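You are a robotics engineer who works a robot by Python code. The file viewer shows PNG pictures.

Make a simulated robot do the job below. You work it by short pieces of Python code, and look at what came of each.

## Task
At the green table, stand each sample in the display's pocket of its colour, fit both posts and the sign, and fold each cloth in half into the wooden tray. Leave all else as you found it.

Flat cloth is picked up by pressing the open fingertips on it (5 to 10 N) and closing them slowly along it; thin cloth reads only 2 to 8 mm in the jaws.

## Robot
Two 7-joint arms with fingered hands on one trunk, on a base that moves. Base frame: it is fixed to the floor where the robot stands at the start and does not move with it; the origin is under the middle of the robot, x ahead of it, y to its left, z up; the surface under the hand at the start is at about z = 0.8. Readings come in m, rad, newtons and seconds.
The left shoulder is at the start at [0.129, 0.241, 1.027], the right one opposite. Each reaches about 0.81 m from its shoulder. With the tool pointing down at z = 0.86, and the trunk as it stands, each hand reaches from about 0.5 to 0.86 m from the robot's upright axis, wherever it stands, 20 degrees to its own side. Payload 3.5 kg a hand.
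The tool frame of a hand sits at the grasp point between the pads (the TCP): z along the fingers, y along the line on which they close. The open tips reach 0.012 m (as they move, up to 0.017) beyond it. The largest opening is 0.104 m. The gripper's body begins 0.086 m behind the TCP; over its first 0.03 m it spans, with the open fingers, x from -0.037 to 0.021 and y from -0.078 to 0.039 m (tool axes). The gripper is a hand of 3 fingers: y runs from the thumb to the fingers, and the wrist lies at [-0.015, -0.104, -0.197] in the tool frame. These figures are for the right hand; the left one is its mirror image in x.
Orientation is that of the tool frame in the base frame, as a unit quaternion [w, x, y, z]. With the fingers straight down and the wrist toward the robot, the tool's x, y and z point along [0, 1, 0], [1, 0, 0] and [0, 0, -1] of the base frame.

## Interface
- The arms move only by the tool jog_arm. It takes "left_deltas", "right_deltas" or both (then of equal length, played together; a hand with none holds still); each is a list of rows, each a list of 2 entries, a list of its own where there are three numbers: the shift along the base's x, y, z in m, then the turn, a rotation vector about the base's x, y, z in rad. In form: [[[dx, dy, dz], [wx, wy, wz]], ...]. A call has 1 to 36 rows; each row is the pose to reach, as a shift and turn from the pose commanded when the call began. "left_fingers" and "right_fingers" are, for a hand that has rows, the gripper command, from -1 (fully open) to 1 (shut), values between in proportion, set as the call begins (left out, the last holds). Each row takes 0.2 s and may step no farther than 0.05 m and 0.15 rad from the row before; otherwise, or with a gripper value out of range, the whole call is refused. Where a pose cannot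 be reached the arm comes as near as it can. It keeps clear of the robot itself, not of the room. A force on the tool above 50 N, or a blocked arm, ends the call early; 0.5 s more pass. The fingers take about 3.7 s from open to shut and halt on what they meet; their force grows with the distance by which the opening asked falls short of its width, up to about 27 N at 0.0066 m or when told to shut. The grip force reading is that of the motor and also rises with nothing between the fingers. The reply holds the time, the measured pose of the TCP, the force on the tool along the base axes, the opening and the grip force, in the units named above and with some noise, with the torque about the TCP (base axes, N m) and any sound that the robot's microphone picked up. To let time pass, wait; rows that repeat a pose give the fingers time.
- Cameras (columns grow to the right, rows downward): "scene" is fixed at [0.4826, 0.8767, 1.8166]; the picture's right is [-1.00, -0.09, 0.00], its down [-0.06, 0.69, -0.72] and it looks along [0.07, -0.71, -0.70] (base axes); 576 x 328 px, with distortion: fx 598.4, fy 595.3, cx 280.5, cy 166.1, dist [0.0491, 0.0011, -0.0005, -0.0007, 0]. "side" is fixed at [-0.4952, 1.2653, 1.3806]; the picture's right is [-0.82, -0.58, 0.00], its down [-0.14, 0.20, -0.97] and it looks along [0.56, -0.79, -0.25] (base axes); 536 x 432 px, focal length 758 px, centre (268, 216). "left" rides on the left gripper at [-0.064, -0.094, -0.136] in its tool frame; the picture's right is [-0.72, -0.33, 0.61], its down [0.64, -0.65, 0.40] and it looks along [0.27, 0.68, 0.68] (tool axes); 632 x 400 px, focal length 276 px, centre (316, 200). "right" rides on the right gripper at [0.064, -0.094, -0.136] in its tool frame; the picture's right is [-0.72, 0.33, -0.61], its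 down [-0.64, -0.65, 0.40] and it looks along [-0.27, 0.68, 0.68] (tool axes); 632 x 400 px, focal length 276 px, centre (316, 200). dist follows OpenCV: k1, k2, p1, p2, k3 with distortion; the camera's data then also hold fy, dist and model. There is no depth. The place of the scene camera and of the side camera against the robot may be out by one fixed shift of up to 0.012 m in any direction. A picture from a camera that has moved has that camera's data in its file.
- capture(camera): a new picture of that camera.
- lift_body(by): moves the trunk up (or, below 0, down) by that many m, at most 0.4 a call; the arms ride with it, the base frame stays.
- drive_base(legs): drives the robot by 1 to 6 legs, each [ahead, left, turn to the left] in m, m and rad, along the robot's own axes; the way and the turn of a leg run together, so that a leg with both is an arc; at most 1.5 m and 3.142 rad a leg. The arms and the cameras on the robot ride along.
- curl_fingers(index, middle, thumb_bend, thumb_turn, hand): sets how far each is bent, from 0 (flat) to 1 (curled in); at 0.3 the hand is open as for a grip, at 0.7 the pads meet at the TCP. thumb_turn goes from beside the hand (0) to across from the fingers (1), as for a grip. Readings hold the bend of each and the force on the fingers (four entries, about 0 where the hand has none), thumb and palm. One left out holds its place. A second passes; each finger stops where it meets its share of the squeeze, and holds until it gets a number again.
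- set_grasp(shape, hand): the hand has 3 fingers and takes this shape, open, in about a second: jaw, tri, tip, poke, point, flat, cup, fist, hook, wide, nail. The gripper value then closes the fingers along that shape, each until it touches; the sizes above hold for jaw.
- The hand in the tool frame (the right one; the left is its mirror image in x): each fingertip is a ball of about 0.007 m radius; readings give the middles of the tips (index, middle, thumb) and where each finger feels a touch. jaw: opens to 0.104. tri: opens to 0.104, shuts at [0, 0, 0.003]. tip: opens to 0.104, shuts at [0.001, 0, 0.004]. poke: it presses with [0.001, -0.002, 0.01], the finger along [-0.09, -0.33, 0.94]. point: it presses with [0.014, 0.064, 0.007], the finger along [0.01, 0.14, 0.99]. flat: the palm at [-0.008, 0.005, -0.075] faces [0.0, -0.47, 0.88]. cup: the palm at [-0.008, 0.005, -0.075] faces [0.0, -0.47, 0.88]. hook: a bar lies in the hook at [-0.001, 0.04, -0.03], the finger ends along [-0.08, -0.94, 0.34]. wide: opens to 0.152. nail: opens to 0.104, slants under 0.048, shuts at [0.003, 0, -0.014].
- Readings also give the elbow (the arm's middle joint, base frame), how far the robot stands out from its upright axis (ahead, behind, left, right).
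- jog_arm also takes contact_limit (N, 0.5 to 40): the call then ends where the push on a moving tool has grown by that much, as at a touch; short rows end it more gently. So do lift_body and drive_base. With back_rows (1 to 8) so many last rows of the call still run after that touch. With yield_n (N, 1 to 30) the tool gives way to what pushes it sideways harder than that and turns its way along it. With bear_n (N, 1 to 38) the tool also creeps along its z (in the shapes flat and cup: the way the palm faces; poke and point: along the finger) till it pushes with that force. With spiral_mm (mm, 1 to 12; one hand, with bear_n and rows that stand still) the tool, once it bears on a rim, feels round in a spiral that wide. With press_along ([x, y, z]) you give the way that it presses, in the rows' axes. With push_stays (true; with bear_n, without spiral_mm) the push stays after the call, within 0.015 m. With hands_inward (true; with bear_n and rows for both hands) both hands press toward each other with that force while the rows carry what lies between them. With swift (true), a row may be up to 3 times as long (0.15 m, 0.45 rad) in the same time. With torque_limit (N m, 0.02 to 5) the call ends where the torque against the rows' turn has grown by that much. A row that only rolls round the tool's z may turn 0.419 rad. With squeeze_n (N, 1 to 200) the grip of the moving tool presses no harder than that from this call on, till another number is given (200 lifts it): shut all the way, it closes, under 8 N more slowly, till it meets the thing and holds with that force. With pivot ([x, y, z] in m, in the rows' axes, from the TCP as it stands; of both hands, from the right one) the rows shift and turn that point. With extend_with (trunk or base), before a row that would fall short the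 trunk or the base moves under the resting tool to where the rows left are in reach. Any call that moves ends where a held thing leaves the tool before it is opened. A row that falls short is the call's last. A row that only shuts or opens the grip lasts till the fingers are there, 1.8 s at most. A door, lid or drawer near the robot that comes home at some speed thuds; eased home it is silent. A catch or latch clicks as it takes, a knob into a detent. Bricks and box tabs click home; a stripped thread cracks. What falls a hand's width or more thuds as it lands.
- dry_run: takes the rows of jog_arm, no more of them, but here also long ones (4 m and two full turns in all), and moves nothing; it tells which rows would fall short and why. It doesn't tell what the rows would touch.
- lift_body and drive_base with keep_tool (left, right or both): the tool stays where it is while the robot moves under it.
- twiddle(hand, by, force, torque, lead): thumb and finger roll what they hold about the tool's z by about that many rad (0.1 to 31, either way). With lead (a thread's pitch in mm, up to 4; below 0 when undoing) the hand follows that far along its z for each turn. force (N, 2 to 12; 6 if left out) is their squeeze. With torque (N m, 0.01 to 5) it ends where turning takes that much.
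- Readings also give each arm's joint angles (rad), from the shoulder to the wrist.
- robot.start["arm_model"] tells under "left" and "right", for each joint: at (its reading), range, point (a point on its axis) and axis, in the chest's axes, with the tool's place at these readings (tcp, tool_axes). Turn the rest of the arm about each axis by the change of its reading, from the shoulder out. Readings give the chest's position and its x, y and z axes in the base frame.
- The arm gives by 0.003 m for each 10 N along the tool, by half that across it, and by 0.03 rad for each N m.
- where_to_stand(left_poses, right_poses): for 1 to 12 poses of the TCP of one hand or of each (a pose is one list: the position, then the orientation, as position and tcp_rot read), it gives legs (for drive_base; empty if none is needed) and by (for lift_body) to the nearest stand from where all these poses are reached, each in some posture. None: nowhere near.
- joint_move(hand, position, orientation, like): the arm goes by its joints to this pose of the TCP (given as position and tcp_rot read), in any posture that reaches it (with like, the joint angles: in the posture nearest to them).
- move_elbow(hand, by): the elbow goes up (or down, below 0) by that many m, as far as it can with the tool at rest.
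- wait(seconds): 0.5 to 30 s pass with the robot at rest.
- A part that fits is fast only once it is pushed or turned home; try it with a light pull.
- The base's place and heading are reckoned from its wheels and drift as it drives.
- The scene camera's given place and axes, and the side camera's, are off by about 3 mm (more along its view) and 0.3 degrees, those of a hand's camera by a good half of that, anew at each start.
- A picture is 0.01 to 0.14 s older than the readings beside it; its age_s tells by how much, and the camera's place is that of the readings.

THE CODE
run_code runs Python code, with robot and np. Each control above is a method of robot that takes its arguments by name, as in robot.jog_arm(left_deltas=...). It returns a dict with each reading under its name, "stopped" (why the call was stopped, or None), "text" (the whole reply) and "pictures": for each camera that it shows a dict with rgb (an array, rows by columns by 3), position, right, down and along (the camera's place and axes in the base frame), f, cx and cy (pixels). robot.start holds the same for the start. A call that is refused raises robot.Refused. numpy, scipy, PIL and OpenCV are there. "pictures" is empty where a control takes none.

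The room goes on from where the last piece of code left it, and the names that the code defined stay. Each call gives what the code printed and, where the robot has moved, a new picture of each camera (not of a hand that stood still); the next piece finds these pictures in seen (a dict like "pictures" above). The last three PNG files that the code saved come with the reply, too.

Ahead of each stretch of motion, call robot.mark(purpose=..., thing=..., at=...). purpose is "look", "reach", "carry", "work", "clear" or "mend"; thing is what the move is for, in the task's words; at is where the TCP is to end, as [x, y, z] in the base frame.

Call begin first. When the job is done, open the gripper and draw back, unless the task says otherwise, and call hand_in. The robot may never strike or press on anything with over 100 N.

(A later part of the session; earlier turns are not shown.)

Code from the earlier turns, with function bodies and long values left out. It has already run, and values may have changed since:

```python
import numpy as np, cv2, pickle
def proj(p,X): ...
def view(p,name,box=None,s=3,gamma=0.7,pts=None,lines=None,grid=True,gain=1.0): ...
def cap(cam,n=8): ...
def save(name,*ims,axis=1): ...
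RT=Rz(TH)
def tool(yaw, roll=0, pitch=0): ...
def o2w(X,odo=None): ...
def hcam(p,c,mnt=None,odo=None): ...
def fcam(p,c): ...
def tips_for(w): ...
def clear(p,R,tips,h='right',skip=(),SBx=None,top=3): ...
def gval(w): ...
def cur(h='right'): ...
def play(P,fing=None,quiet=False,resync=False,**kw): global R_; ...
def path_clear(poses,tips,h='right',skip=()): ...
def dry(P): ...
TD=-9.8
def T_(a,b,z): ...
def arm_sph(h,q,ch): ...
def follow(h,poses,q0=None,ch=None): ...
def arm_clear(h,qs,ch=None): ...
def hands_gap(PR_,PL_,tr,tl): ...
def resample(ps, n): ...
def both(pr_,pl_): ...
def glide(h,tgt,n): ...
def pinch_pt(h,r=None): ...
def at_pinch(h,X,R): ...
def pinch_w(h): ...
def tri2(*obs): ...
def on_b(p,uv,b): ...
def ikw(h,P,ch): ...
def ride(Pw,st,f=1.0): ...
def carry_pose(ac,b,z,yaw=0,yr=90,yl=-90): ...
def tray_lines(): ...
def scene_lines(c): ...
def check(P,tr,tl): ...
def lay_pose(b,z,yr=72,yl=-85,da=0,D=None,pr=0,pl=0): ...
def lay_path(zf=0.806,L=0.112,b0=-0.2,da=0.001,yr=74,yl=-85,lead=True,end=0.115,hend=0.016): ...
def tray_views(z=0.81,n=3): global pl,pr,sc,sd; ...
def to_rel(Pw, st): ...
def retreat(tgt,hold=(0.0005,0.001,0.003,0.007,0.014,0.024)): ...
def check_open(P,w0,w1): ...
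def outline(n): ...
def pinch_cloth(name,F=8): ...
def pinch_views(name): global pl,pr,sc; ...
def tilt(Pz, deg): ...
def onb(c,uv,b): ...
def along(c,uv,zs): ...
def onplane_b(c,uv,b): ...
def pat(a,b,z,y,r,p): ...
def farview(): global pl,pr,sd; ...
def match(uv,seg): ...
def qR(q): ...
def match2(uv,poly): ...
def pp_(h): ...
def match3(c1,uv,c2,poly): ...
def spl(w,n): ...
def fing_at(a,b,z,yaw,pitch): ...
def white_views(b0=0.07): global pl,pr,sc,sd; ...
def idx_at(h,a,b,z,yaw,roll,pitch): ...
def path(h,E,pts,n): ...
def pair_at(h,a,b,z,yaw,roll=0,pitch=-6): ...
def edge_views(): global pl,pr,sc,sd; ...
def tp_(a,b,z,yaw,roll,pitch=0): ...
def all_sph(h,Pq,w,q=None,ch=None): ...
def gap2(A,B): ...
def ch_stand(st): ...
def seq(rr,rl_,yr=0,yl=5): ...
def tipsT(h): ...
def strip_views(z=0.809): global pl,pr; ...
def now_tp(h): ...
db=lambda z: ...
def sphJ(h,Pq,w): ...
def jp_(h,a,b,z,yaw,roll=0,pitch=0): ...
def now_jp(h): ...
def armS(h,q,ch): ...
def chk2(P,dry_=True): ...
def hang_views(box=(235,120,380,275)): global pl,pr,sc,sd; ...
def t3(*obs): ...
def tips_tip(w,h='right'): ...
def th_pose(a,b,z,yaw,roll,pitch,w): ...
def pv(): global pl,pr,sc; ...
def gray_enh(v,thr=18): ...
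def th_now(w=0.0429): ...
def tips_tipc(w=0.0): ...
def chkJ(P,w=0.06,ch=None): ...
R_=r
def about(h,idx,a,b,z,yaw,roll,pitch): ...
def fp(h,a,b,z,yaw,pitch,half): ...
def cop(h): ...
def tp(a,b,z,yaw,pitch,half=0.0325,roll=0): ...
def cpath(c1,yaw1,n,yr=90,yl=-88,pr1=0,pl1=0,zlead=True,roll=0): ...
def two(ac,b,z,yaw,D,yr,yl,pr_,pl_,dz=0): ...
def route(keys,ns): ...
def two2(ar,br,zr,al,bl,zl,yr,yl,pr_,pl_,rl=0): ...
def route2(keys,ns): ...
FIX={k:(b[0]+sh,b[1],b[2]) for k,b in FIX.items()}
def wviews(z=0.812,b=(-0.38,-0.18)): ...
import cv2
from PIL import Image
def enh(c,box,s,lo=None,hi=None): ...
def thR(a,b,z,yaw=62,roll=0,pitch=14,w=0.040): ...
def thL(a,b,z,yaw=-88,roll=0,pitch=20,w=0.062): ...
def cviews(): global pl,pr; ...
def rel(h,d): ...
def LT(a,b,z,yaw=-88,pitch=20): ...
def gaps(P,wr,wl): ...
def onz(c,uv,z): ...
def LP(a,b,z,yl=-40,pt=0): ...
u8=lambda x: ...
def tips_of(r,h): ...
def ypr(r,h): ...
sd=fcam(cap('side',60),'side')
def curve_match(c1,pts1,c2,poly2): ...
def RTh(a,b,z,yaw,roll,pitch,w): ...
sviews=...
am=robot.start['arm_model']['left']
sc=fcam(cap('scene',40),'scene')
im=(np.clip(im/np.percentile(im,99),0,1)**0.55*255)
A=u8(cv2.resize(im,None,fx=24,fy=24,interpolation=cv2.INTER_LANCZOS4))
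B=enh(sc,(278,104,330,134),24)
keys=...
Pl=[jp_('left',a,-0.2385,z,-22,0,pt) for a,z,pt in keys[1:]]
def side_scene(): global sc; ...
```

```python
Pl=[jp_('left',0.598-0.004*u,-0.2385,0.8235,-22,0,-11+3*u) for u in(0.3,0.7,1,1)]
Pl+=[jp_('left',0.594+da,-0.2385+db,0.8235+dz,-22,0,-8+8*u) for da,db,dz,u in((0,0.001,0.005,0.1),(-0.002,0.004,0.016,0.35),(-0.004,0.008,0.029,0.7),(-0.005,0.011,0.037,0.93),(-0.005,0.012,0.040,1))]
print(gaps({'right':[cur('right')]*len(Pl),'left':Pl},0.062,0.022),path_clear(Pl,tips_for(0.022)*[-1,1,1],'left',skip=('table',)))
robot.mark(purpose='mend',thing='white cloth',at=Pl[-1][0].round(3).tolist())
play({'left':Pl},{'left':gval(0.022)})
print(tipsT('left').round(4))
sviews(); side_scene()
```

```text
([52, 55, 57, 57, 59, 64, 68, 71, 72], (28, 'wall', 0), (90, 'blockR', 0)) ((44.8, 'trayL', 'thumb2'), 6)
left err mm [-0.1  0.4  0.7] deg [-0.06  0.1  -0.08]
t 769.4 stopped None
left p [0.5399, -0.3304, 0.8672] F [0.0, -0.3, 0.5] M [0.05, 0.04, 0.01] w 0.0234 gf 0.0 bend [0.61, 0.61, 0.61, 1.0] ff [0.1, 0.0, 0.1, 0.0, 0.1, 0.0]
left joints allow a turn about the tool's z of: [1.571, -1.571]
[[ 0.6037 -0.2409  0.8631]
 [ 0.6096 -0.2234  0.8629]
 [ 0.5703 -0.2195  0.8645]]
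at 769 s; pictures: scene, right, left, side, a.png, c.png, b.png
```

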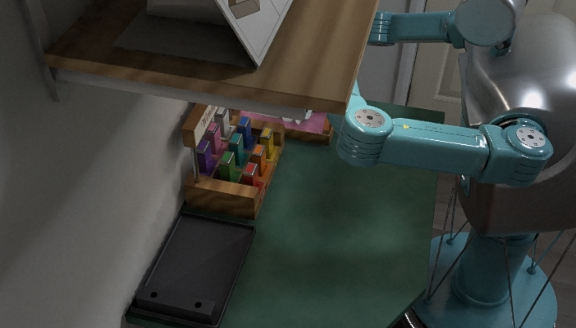

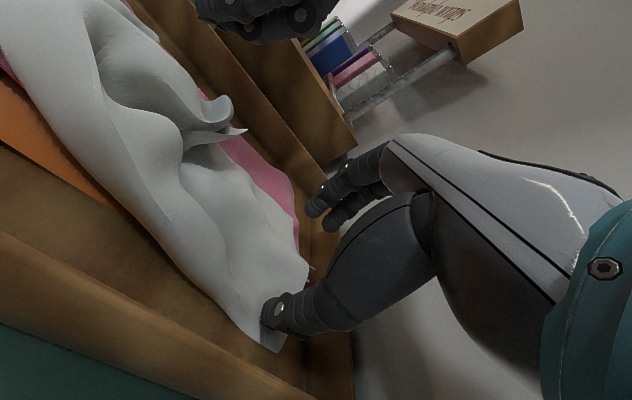

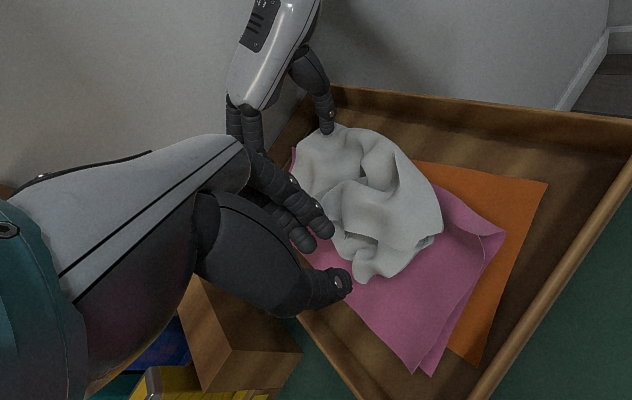

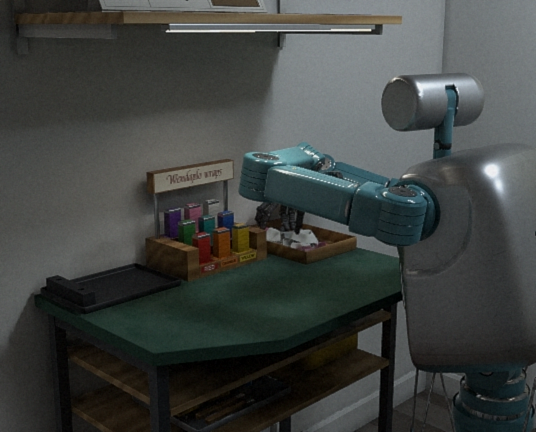

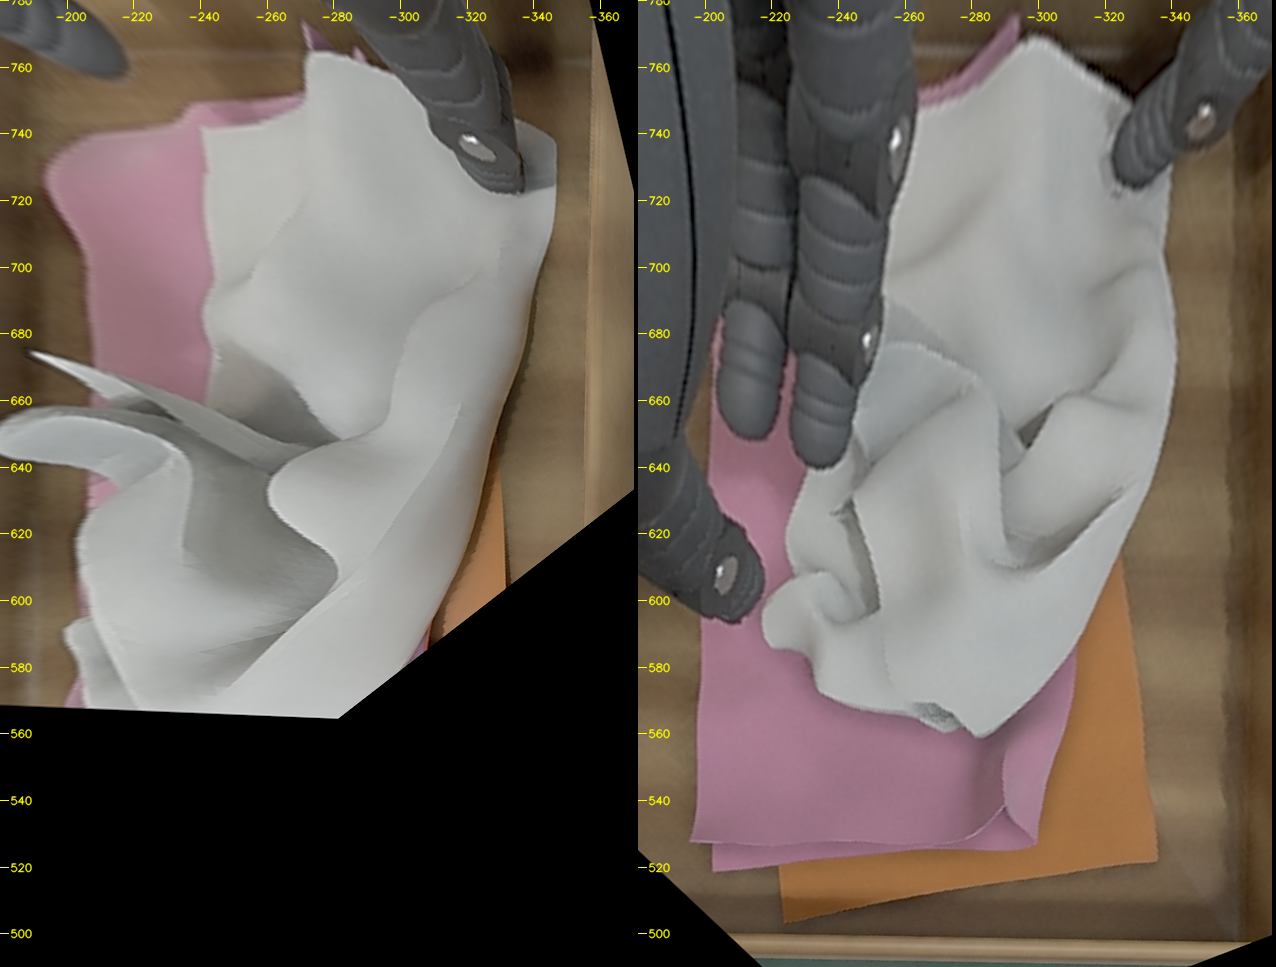

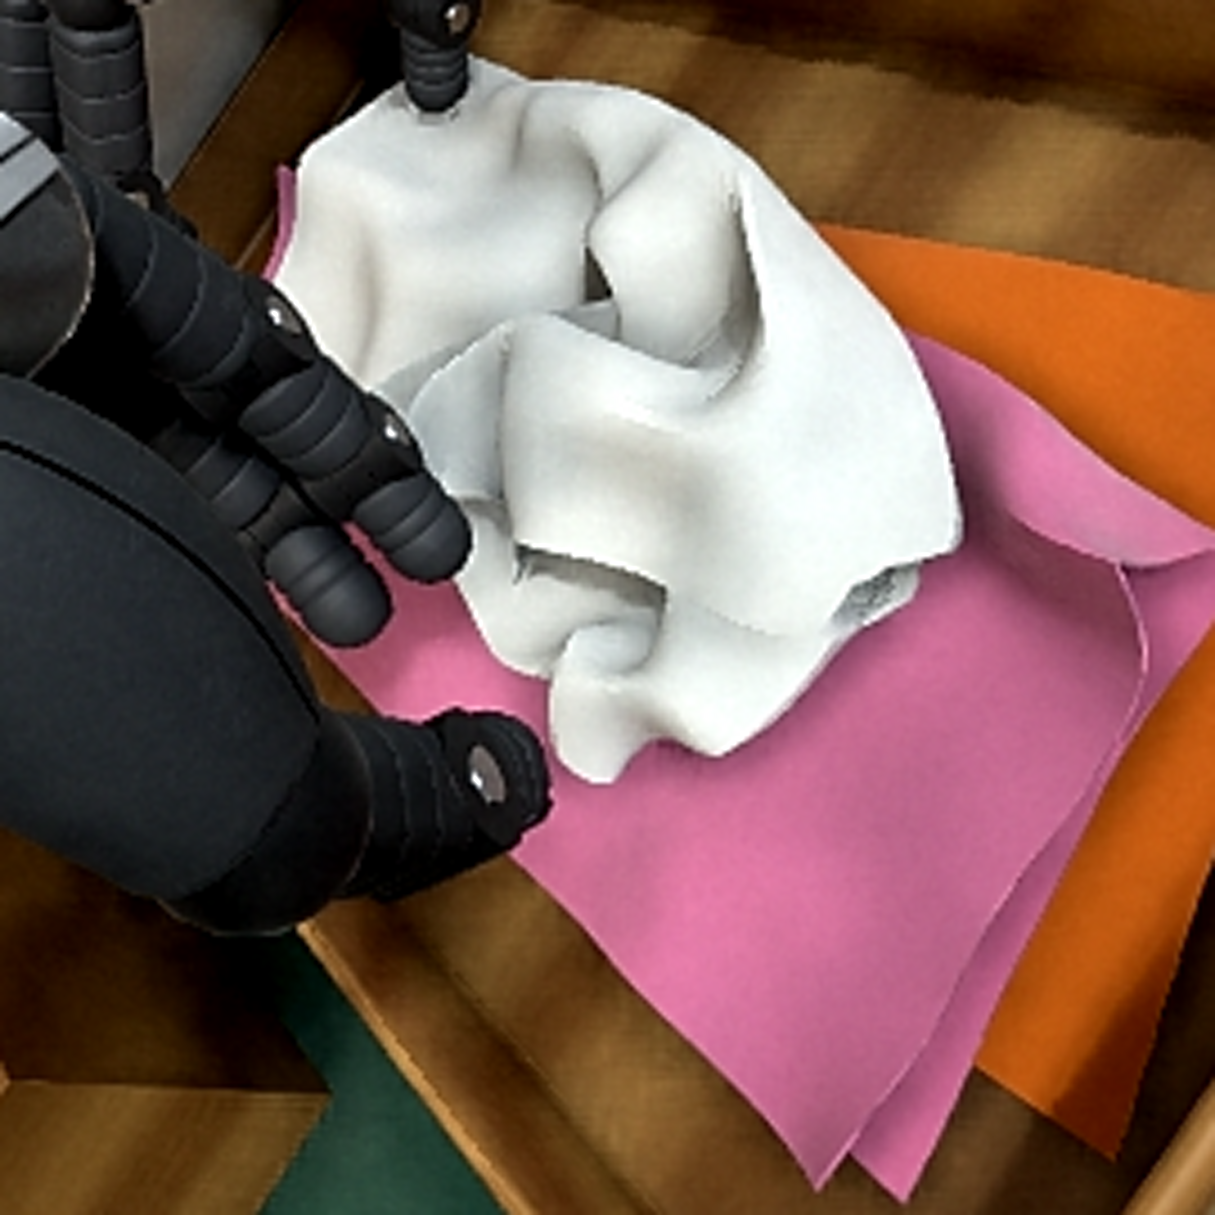

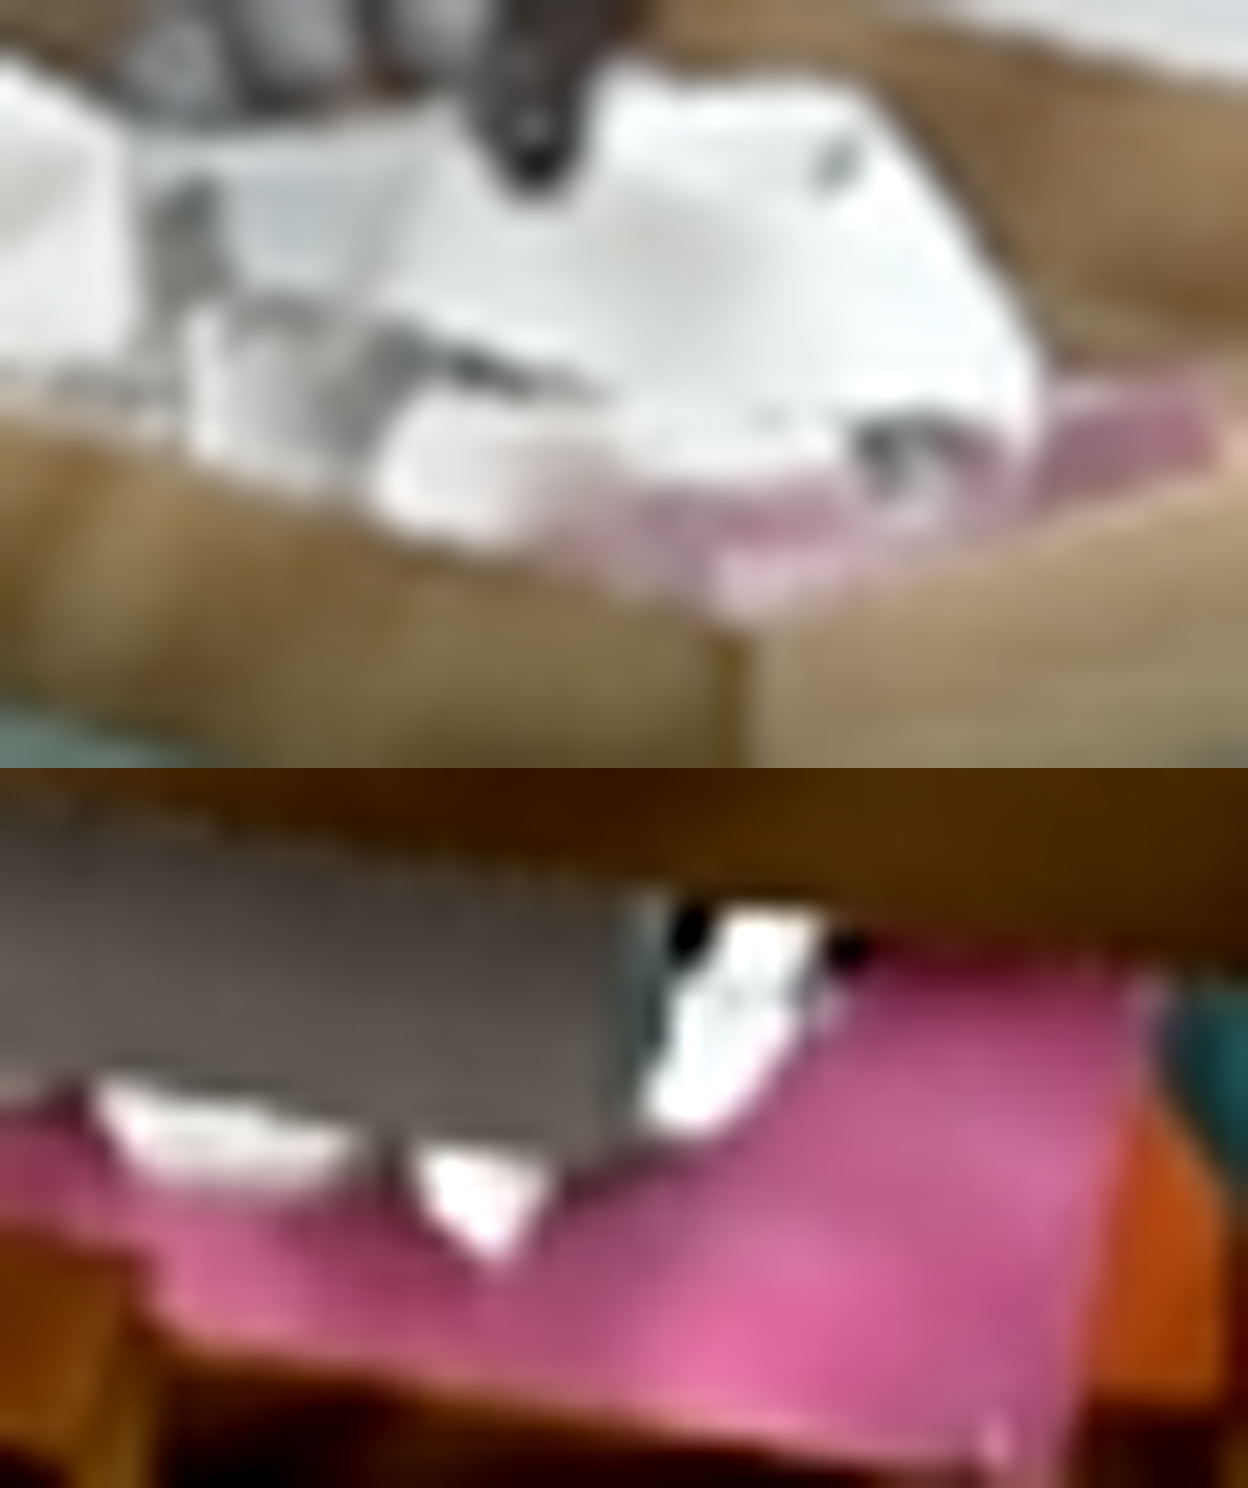

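```python
pl=hcam(cap('left',30),'left')
im=np.array(pl['rgb'])[195:295,315:445]; g=im.mean(2)
lo,hi=np.percentile(g[g>np.percentile(g,55)],[2,99.7])
lo=hi*0.55
Image.fromarray(u8(cv2.resize(np.clip((im-lo)/(hi-lo),0,1)*255,None,fx=11,fy=11,interpolation=cv2.INTER_CUBIC))).save('a.png')
save('b.png',view(pl,None,(315,195,445,295),s=11,gamma=0.6))
print(np.array(pl['position'])@RT)
```

```text
[ 0.4775 -0.2502  1.0036]
at 769 s; pictures: a.png, b.png
```

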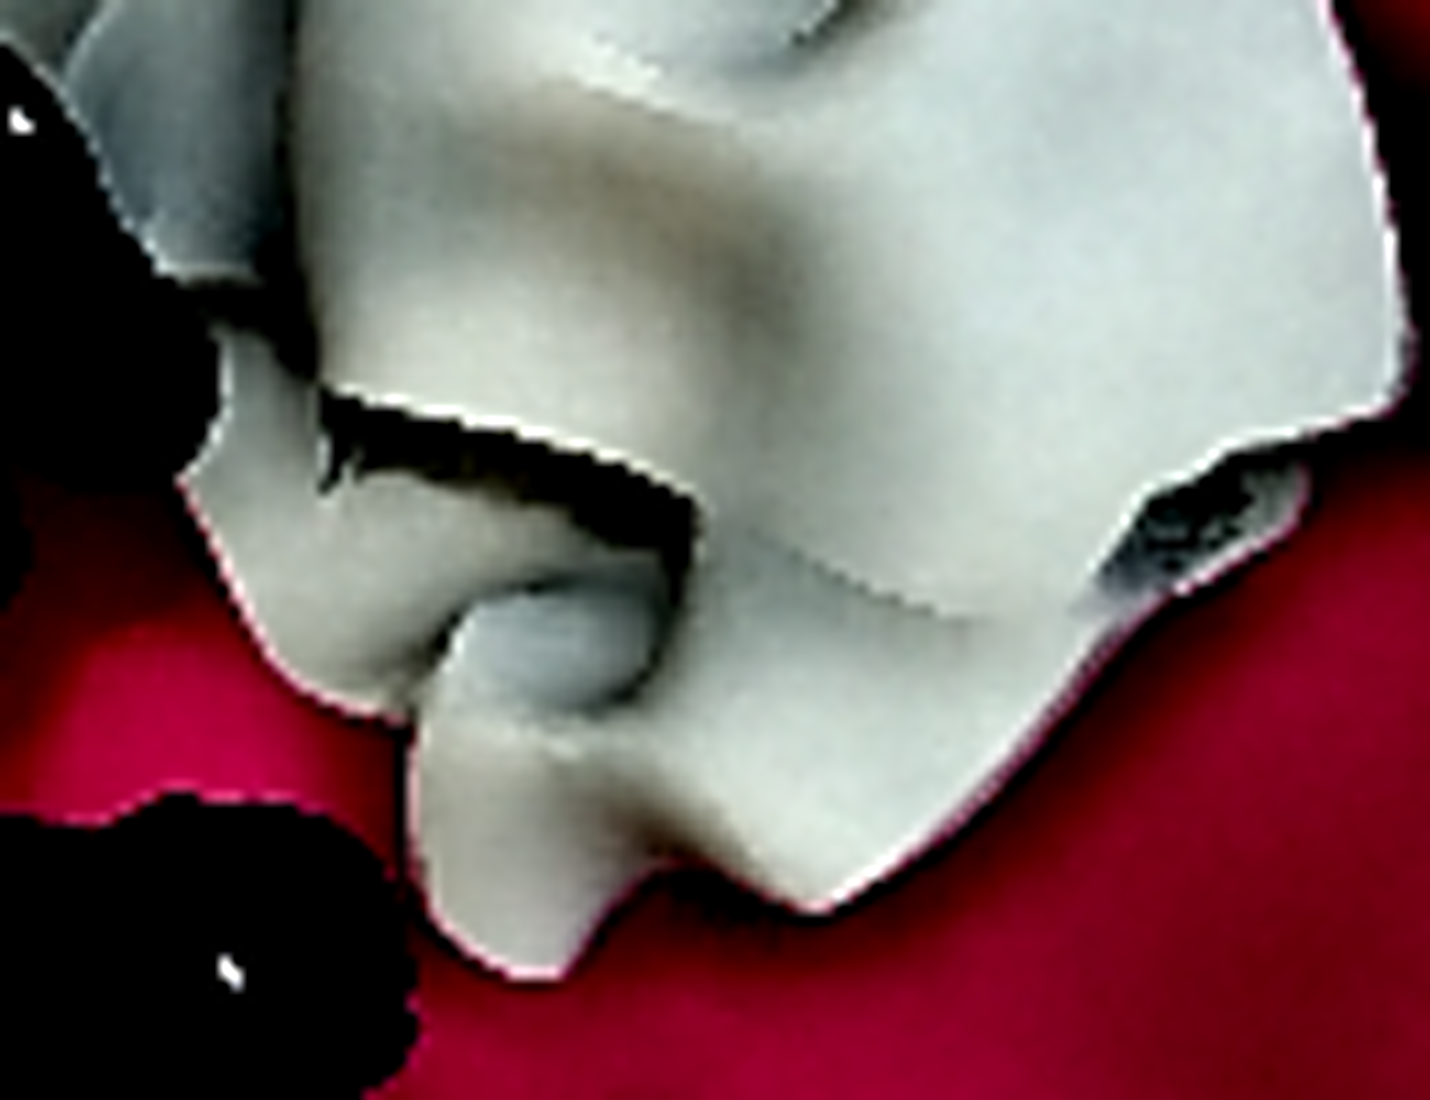

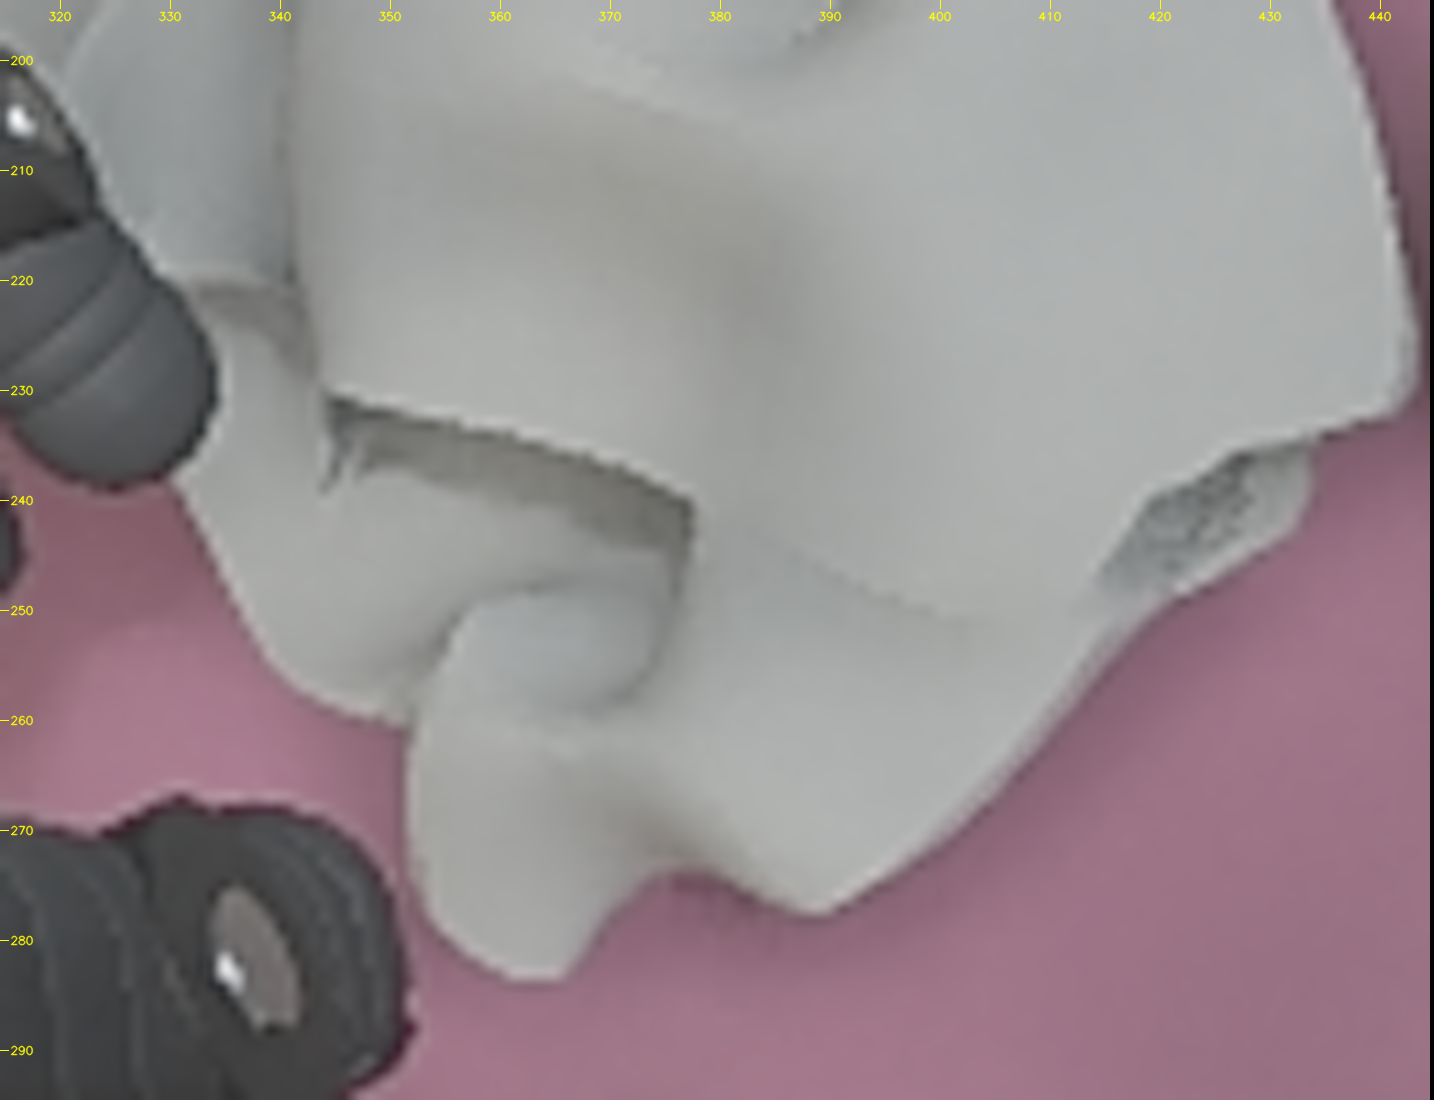

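```python
print('lobe tip',t3((pl,(363,283)),(sc,(298.2,124.2))))
print('hem pt',t3((pl,(388,277)),(sc,(306,118.7))))
for uv in[(362,283),(353,272),(362,265),(365,250),(345,231),(344,239),(331,238),(341,257),(388,277),(378,240),(415,249),(441,232)]:
    print(uv,onz(pl,uv,0.812)[:2],onz(pl,uv,0.822)[:2],onz(pl,uv,0.832)[:2])
for X in[(0.585,-0.222,0.812),(0.585,-0.222,0.825),(0.60,-0.235,0.825),(0.61,-0.30,0.848),(0.563,-0.24,0.822)]:
    print(X,((np.array(proj(sd,T_(*X))).ravel()-[275,226]+0.5)*24).round())
def LTh(a,b,z,yaw,roll,pitch,w):
    g=np.array(tips_for(w))[2]*[-1,1,1]; R=tool(TD+yaw,roll,pitch); return (T_(a,b,z)-R@g,R)
for yaw in(-60,-75,-88):
  for pitch,w in((20,0.062),(27,0.07),(33,0.062)):
    E=LTh(0.588,-0.226,0.8185,yaw,0,pitch,w); E2=LTh(0.528,-0.230,0.8185,yaw,0,pitch,w)
    Pl=glide('left',(E[0]+[0,0,0.03],E[1]),8)+[E,E2]; ql=follow('left',Pl)
    print(yaw,pitch,w,round(max(e for q,e in ql),4),ql[-1][0].round(2),gaps({'right':[cur('right')]*10,'left':Pl},0.062,w)[0][-3:],path_clear(Pl,tips_for(w)*[-1,1,1],'left',skip=('table',)),arm_clear('left',ql))
```

```text
lobe tip (array([ 0.5865, -0.2192,  0.8137]), [[0.2, 0.2], [-0.1, -0.0]])
hem pt (array([ 0.5689, -0.2351,  0.8227]), [[-0.7, -0.7], [0.2, 0.2]])
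(362, 283) [ 0.5885 -0.2185] [ 0.5827 -0.2201] [ 0.5769 -0.2218]
(353, 272) [ 0.6004 -0.2206] [ 0.594  -0.2221] [ 0.5876 -0.2237]
(362, 265) [ 0.5971 -0.2294] [ 0.5908 -0.2305] [ 0.5846 -0.2316]
(365, 250) [ 0.6023 -0.2404] [ 0.5958 -0.241 ] [ 0.5892 -0.2415]
(345, 231) [ 0.6299 -0.2439] [ 0.6219 -0.2442] [ 0.614  -0.2445]
(344, 239) [ 0.626  -0.2377] [ 0.6182 -0.2383] [ 0.6105 -0.239 ]
(331, 238) [ 0.6388 -0.2315] [ 0.6304 -0.2325] [ 0.622  -0.2335]
(341, 257) [ 0.6182 -0.2238] [ 0.6109 -0.2252] [ 0.6035 -0.2266]
(388, 277) [ 0.5736 -0.2341] [ 0.5686 -0.235 ] [ 0.5636 -0.2358]
(378, 240) [ 0.5973 -0.2529] [ 0.5911 -0.2527] [ 0.5848 -0.2526]
(415, 249) [ 0.5681 -0.2617] [ 0.5633 -0.2611] [ 0.5586 -0.2605]
(441, 232) [ 0.5592 -0.2811] [ 0.5549 -0.2795] [ 0.5506 -0.2778]
(0.585, -0.222, 0.812) [451. 561.]
(0.585, -0.222, 0.825) [452. 447.]
(0.6, -0.235, 0.825) [433. 395.]
(0.61, -0.3, 0.848) [766.  65.]
(0.563, -0.24, 0.822) [713. 480.]
-60 20 0.062 0.0001 [ 1.82  0.41 -1.64  1.83  1.11 -0.55  0.46] [48, 52, 107] ((15.3, 'trayF', 'thumb1'), 9) (43, 'blockR', 8)
-60 27 0.07 0.0001 [ 1.75  0.46 -1.61  1.88  0.95 -0.45  0.54] [47, 52, 108] ((15.0, 'trayF', 'thumb1'), 9) (38, 'blockR', 8)
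-60 33 0.062 0.0001 [ 1.58  0.51 -1.48  1.92  0.86 -0.43  0.48] [55, 60, 116] ((11.7, 'trayF', 'thumb1'), 9) (34, 'blockR', 8)
-75 20 0.062 0.0 [ 1.73  0.39 -1.52  1.69  1.67 -0.61 -0.28] [61, 64, 112] ((17.7, 'trayF', 'thumb1'), 9) (34, 'blockR', 8)
-75 27 0.07 0.0001 [ 1.67  0.43 -1.5   1.72  1.73 -0.5  -0.39] [61, 64, 112] ((17.5, 'trayF', 'thumb1'), 9) (26, 'blockR', 8)
-75 33 0.062 0.0 [ 1.6   0.49 -1.47  1.75  1.83 -0.42 -0.55] [66, 70, 122] ((15.7, 'trayF', 'thumb1'), 9) (16, 'blockR', 8)
-88 20 0.062 0.0001 [ 1.63  0.32 -1.37  1.54  1.91 -0.84 -0.71] [74, 78, 115] ((19.8, 'trayF', 'thumb1'), 9) (31, 'blockR', 8)
-88 27 0.07 0.0001 [ 1.56  0.36 -1.31  1.55  1.98 -0.79 -0.81] [75, 77, 116] ((19.8, 'trayF', 'thumb1'), 9) (21, 'blockR', 8)
-88 33 0.062 0.0001 [ 1.48  0.39 -1.25  1.56  2.06 -0.77 -0.94] [79, 80, 125] ((3.9, 'yellow', 'flange'), 8) (8, 'blockR', 8)
at 769 s; pictures: none, as the robot has not moved
```

```python
WL=0.066
E=LTh(0.590,-0.221,0.846,-76,0,24,WL)
Pl=glide('left',E,10)
P={'right':[cur('right')]*len(Pl),'left':Pl}
print(gaps(P,0.062,WL),path_clear(Pl,tips_for(WL)*[-1,1,1],'left',skip=('table',)),dry({'left':Pl}))
print([round(float(((p+R@(np.array(tips_for(WL))[0]*[-1,1,1]))@RT)[2]),3) for p,R in Pl],[round(float(((p+R@(np.array(tips_for(WL))[2]*[-1,1,1]))@RT)[2]),3) for p,R in Pl])
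robot.mark(purpose='mend',thing='white cloth',at=E[0].round(3).tolist())
play({'left':Pl},{'left':gval(WL)})
print(tipsT('left').round(4))
pl=hcam(cap('left',20),'left')
Image.fromarray(enh(pl,(200,140,520,400),4.4)).save('a.png')
save('b.png',view(pl,None,(290,230,440,370),s=9,gamma=0.6))
```

```text
([60, 58, 55, 53, 53, 55, 57, 59, 61, 62], (28, 'wall', 0), (55, 'blockR', 9)) ((34.3, 'trayL', 'thumb2'), 4) every row is in reach
[0.863, 0.864, 0.866, 0.868, 0.871, 0.873, 0.876, 0.877, 0.878, 0.879] [0.862, 0.861, 0.859, 0.857, 0.854, 0.851, 0.849, 0.848, 0.846, 0.846]
Traceback (most recent call last):
  File "code381", line 8, in <module>
    play({'left':Pl},{'left':gval(WL)})
    ~~~~^^^^^^^^^^^^^^^^^^^^^^^^^^^^^^^
  File "code18", line 15, in play
    r=robot.jog_arm(**a,**kw); R_=r; LOG.append({k:v for k,v in r.items() if k!='pictures'})
Refused: row 5 steps farther than a row can; nothing moved
at 769 s; pictures: scene, side
```

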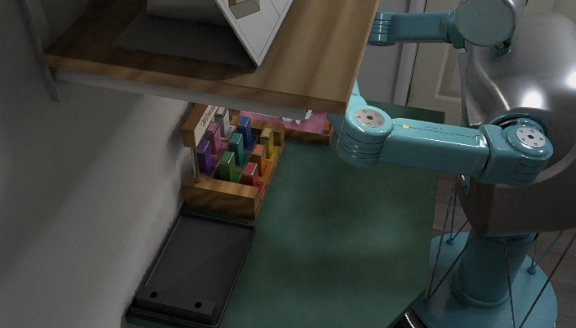

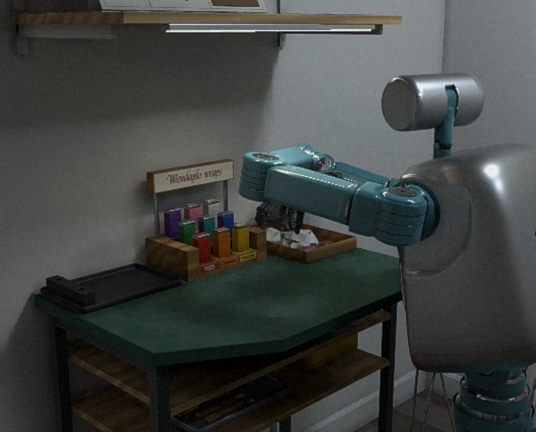

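```python
Pl=glide('left',E,12)
robot.mark(purpose='mend',thing='white cloth',at=E[0].round(3).tolist())
play({'left':Pl},{'left':gval(WL)})
print(tipsT('left').round(4))
pl=hcam(cap('left',20),'left')
Image.fromarray(enh(pl,(200,140,520,400),4.4)).save('a.png')
save('b.png',view(pl,None,(290,230,440,370),s=9,gamma=0.6))
```

```text
left err mm [ 0.2 -0.3  0.5] deg [-0.01 -0.06  0.03]
t 772.0 stopped None
left p [0.5449, -0.3599, 0.8666] F [0.0, -1.8, 1.8] M [0.41, 0.04, -0.03] w 0.0654 gf 0.0 bend [0.44, 0.45, 0.46, 0.99] ff [0.0, 0.0, 0.1, 0.0, 0.0, 0.0]
left joints allow a turn about the tool's z of: [0.873, -0.175]
[[ 0.602  -0.294   0.8788]
 [ 0.6185 -0.2894  0.8795]
 [ 0.5894 -0.2208  0.8465]]
at 772 s; pictures: scene, right, left, side, a.png, b.png
```

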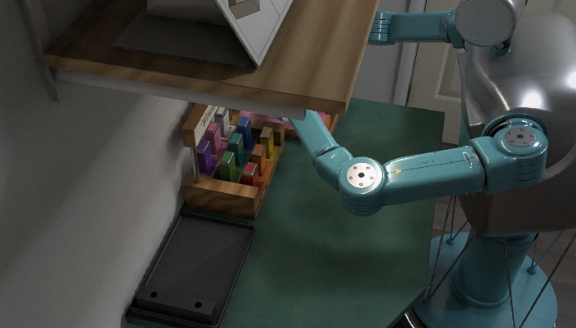

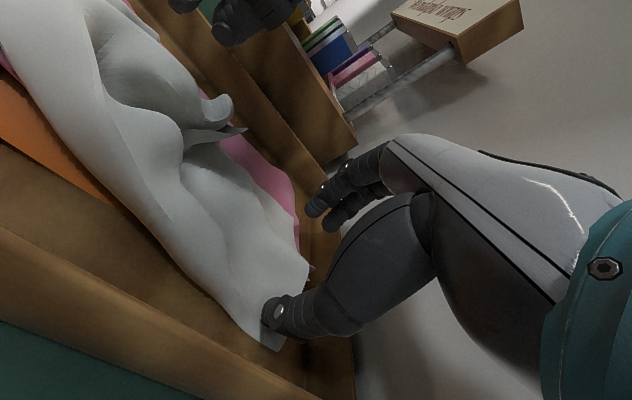

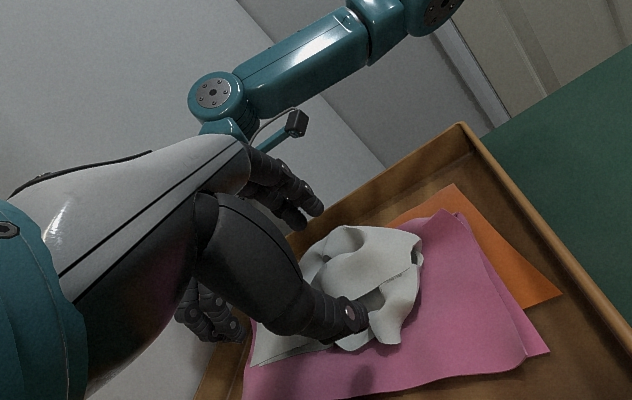

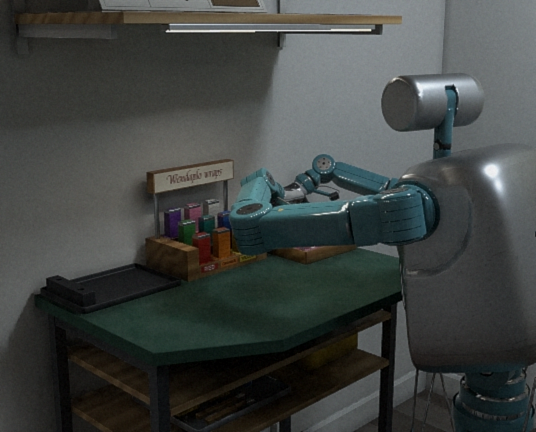

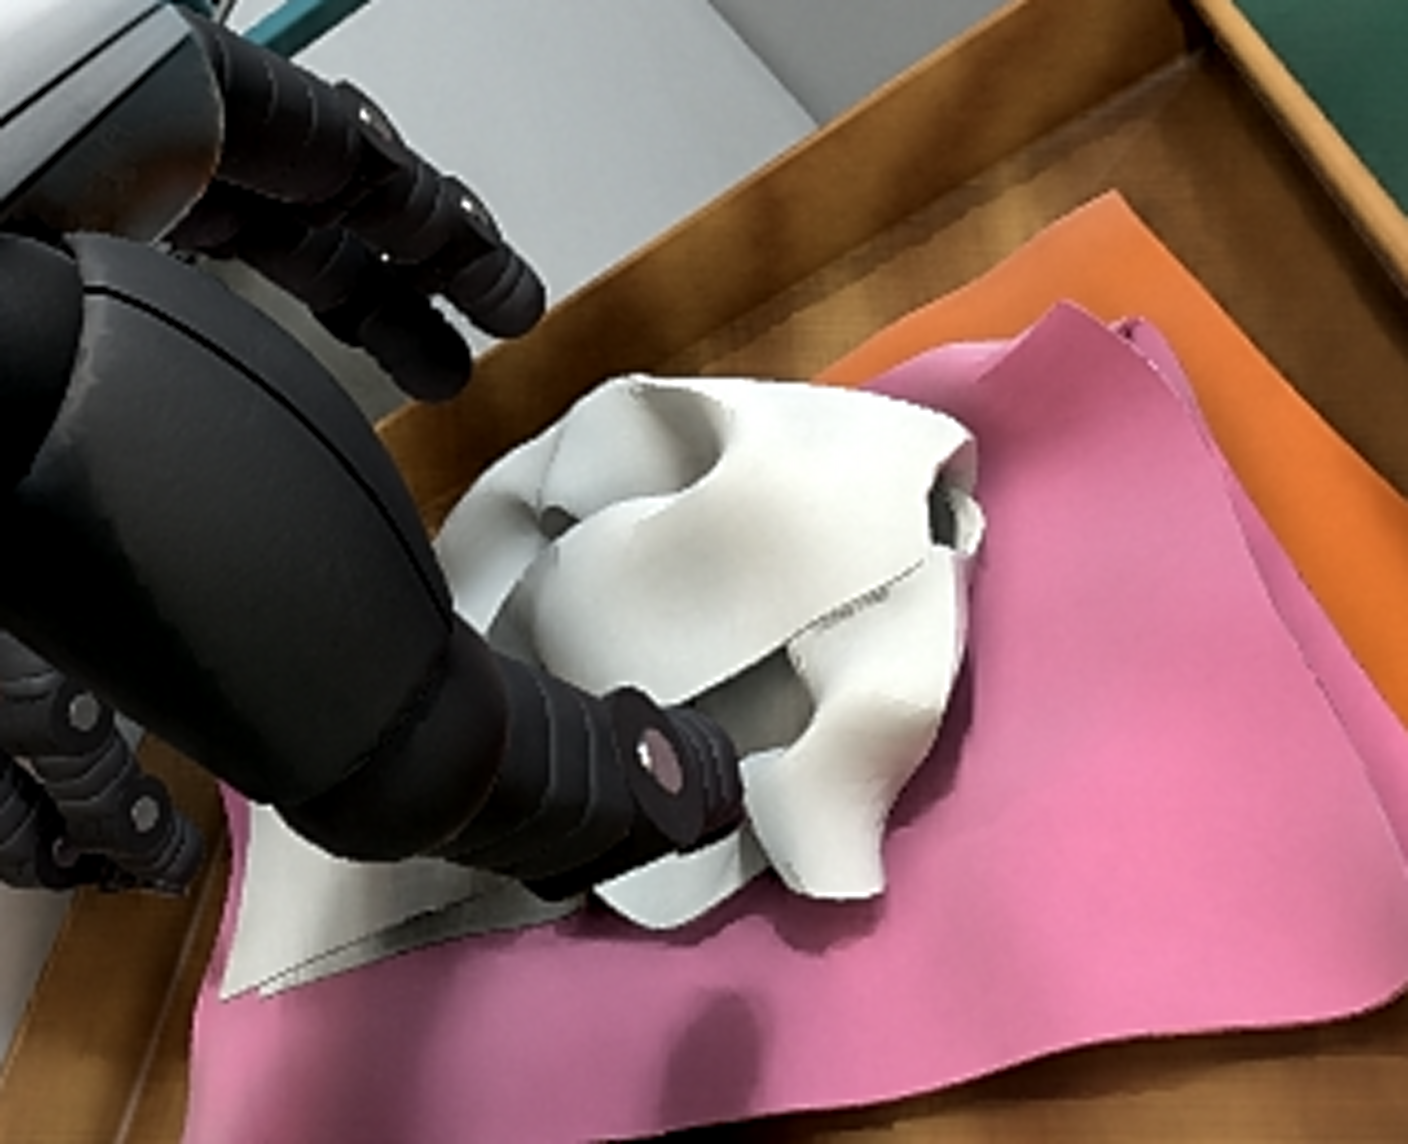

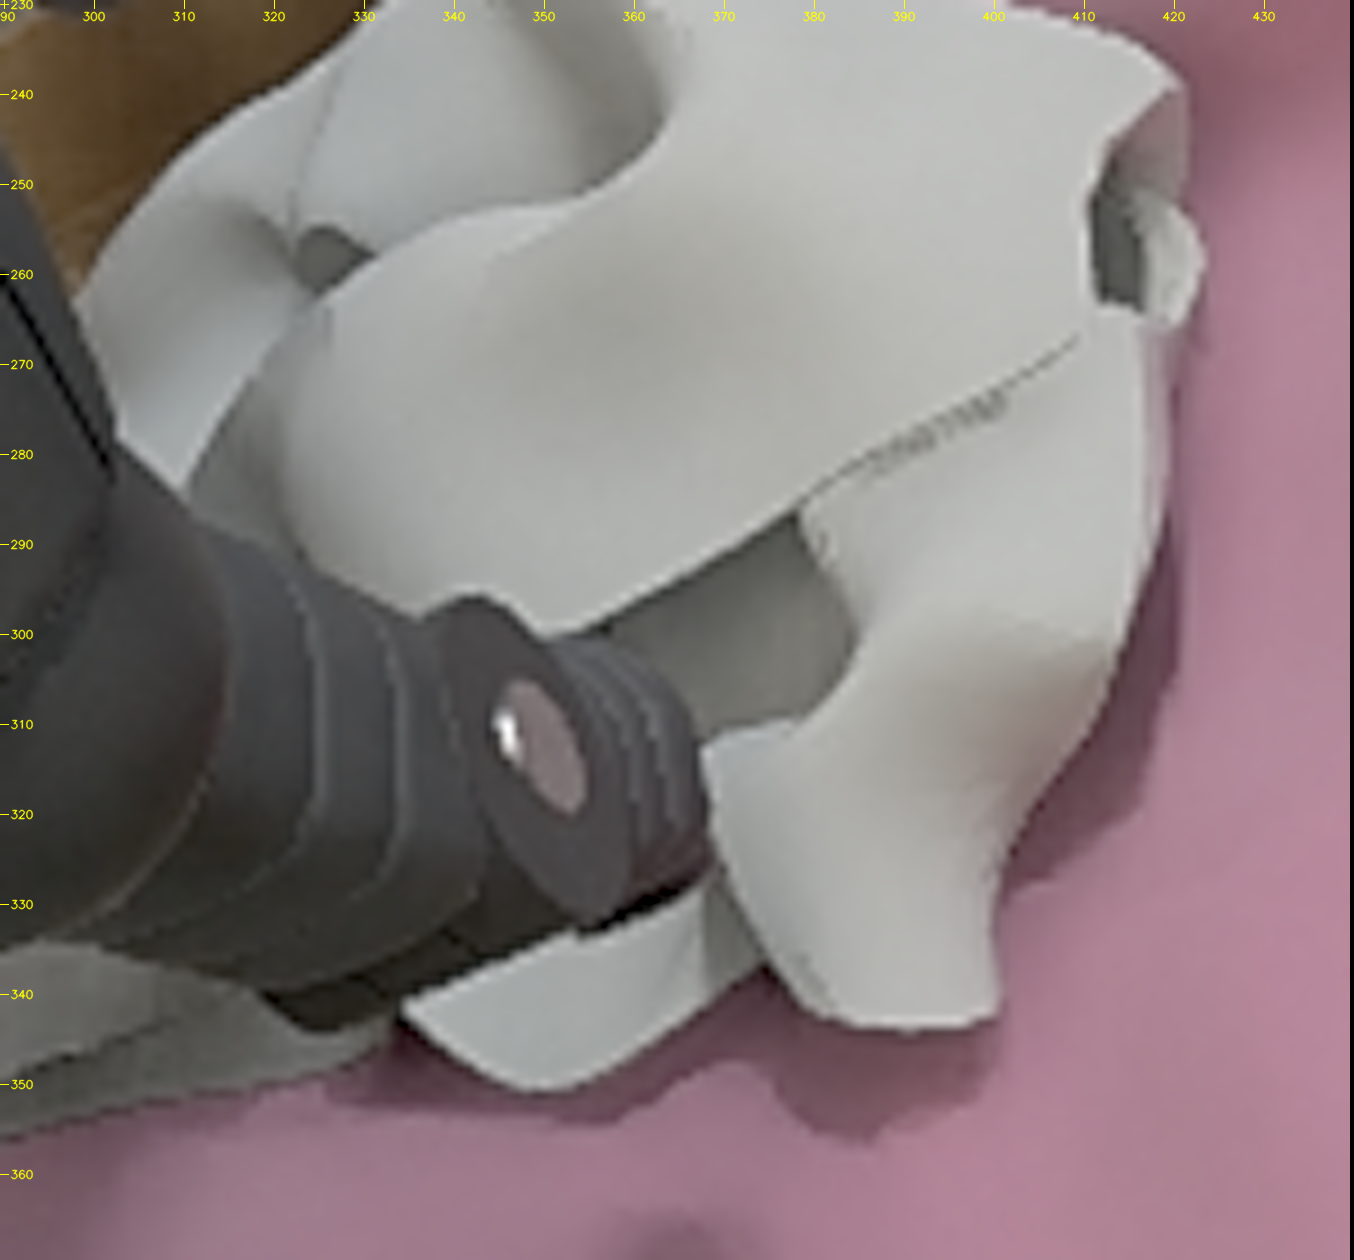

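```python
q=np.array(R_['left_joint angles']); print(q, np.array(o2w(np.array(R_['left_elbow'])))@RT)
print(arm_clear('left',[(q,0)]))
p,R=cur('left'); print(clear(p,R,tips_for(WL)*[-1,1,1],'left',(),top=5))
print('corner',t3((pl,(400,341)),(sc,(298.2,124.2))))
print(np.array(pl['position'])@RT)
print({k:np.round(v,3).tolist() if isinstance(v,np.ndarray) else v for k,v in FIX.items() if k in('blockR','yellow')})
sc2=cap('scene',10); Image.fromarray(enh(sc2,(190,90,400,230),6.5)).save('a.png')
sd2=cap('side',10); Image.fromarray(enh(sd2,(160,140,380,290),6)).save('b.png')
```

```text
[ 1.67   0.298 -1.325  1.393  1.881 -0.763 -0.628] [0.3771 0.1187 0.972 ]
(56, 'blockR', 0)
[(36.4, 'trayL', 'thumb1'), (37.3, 'table', 'thumb2'), (53.3, 'blockR', 'thumb0'), (54.4, 'yellow', 'flange'), (74.9, 'trayR', 'index2')]
corner (array([ 0.5871, -0.2232,  0.8099]), [[-0.4, -0.2], [0.0, 0.1]])
[ 0.5024 -0.1336  0.9524]
{'blockR': (array([ 0.6541, -0.2406,  0.8377]), array([[ 0.9854,  0.1702,  0.    ],
       [-0.1702,  0.9854, -0.    ],
       [-0.    ,  0.    ,  1.    ]]), array([0.0805, 0.0172, 0.037 ]))}
at 772 s; pictures: a.png, b.png
```

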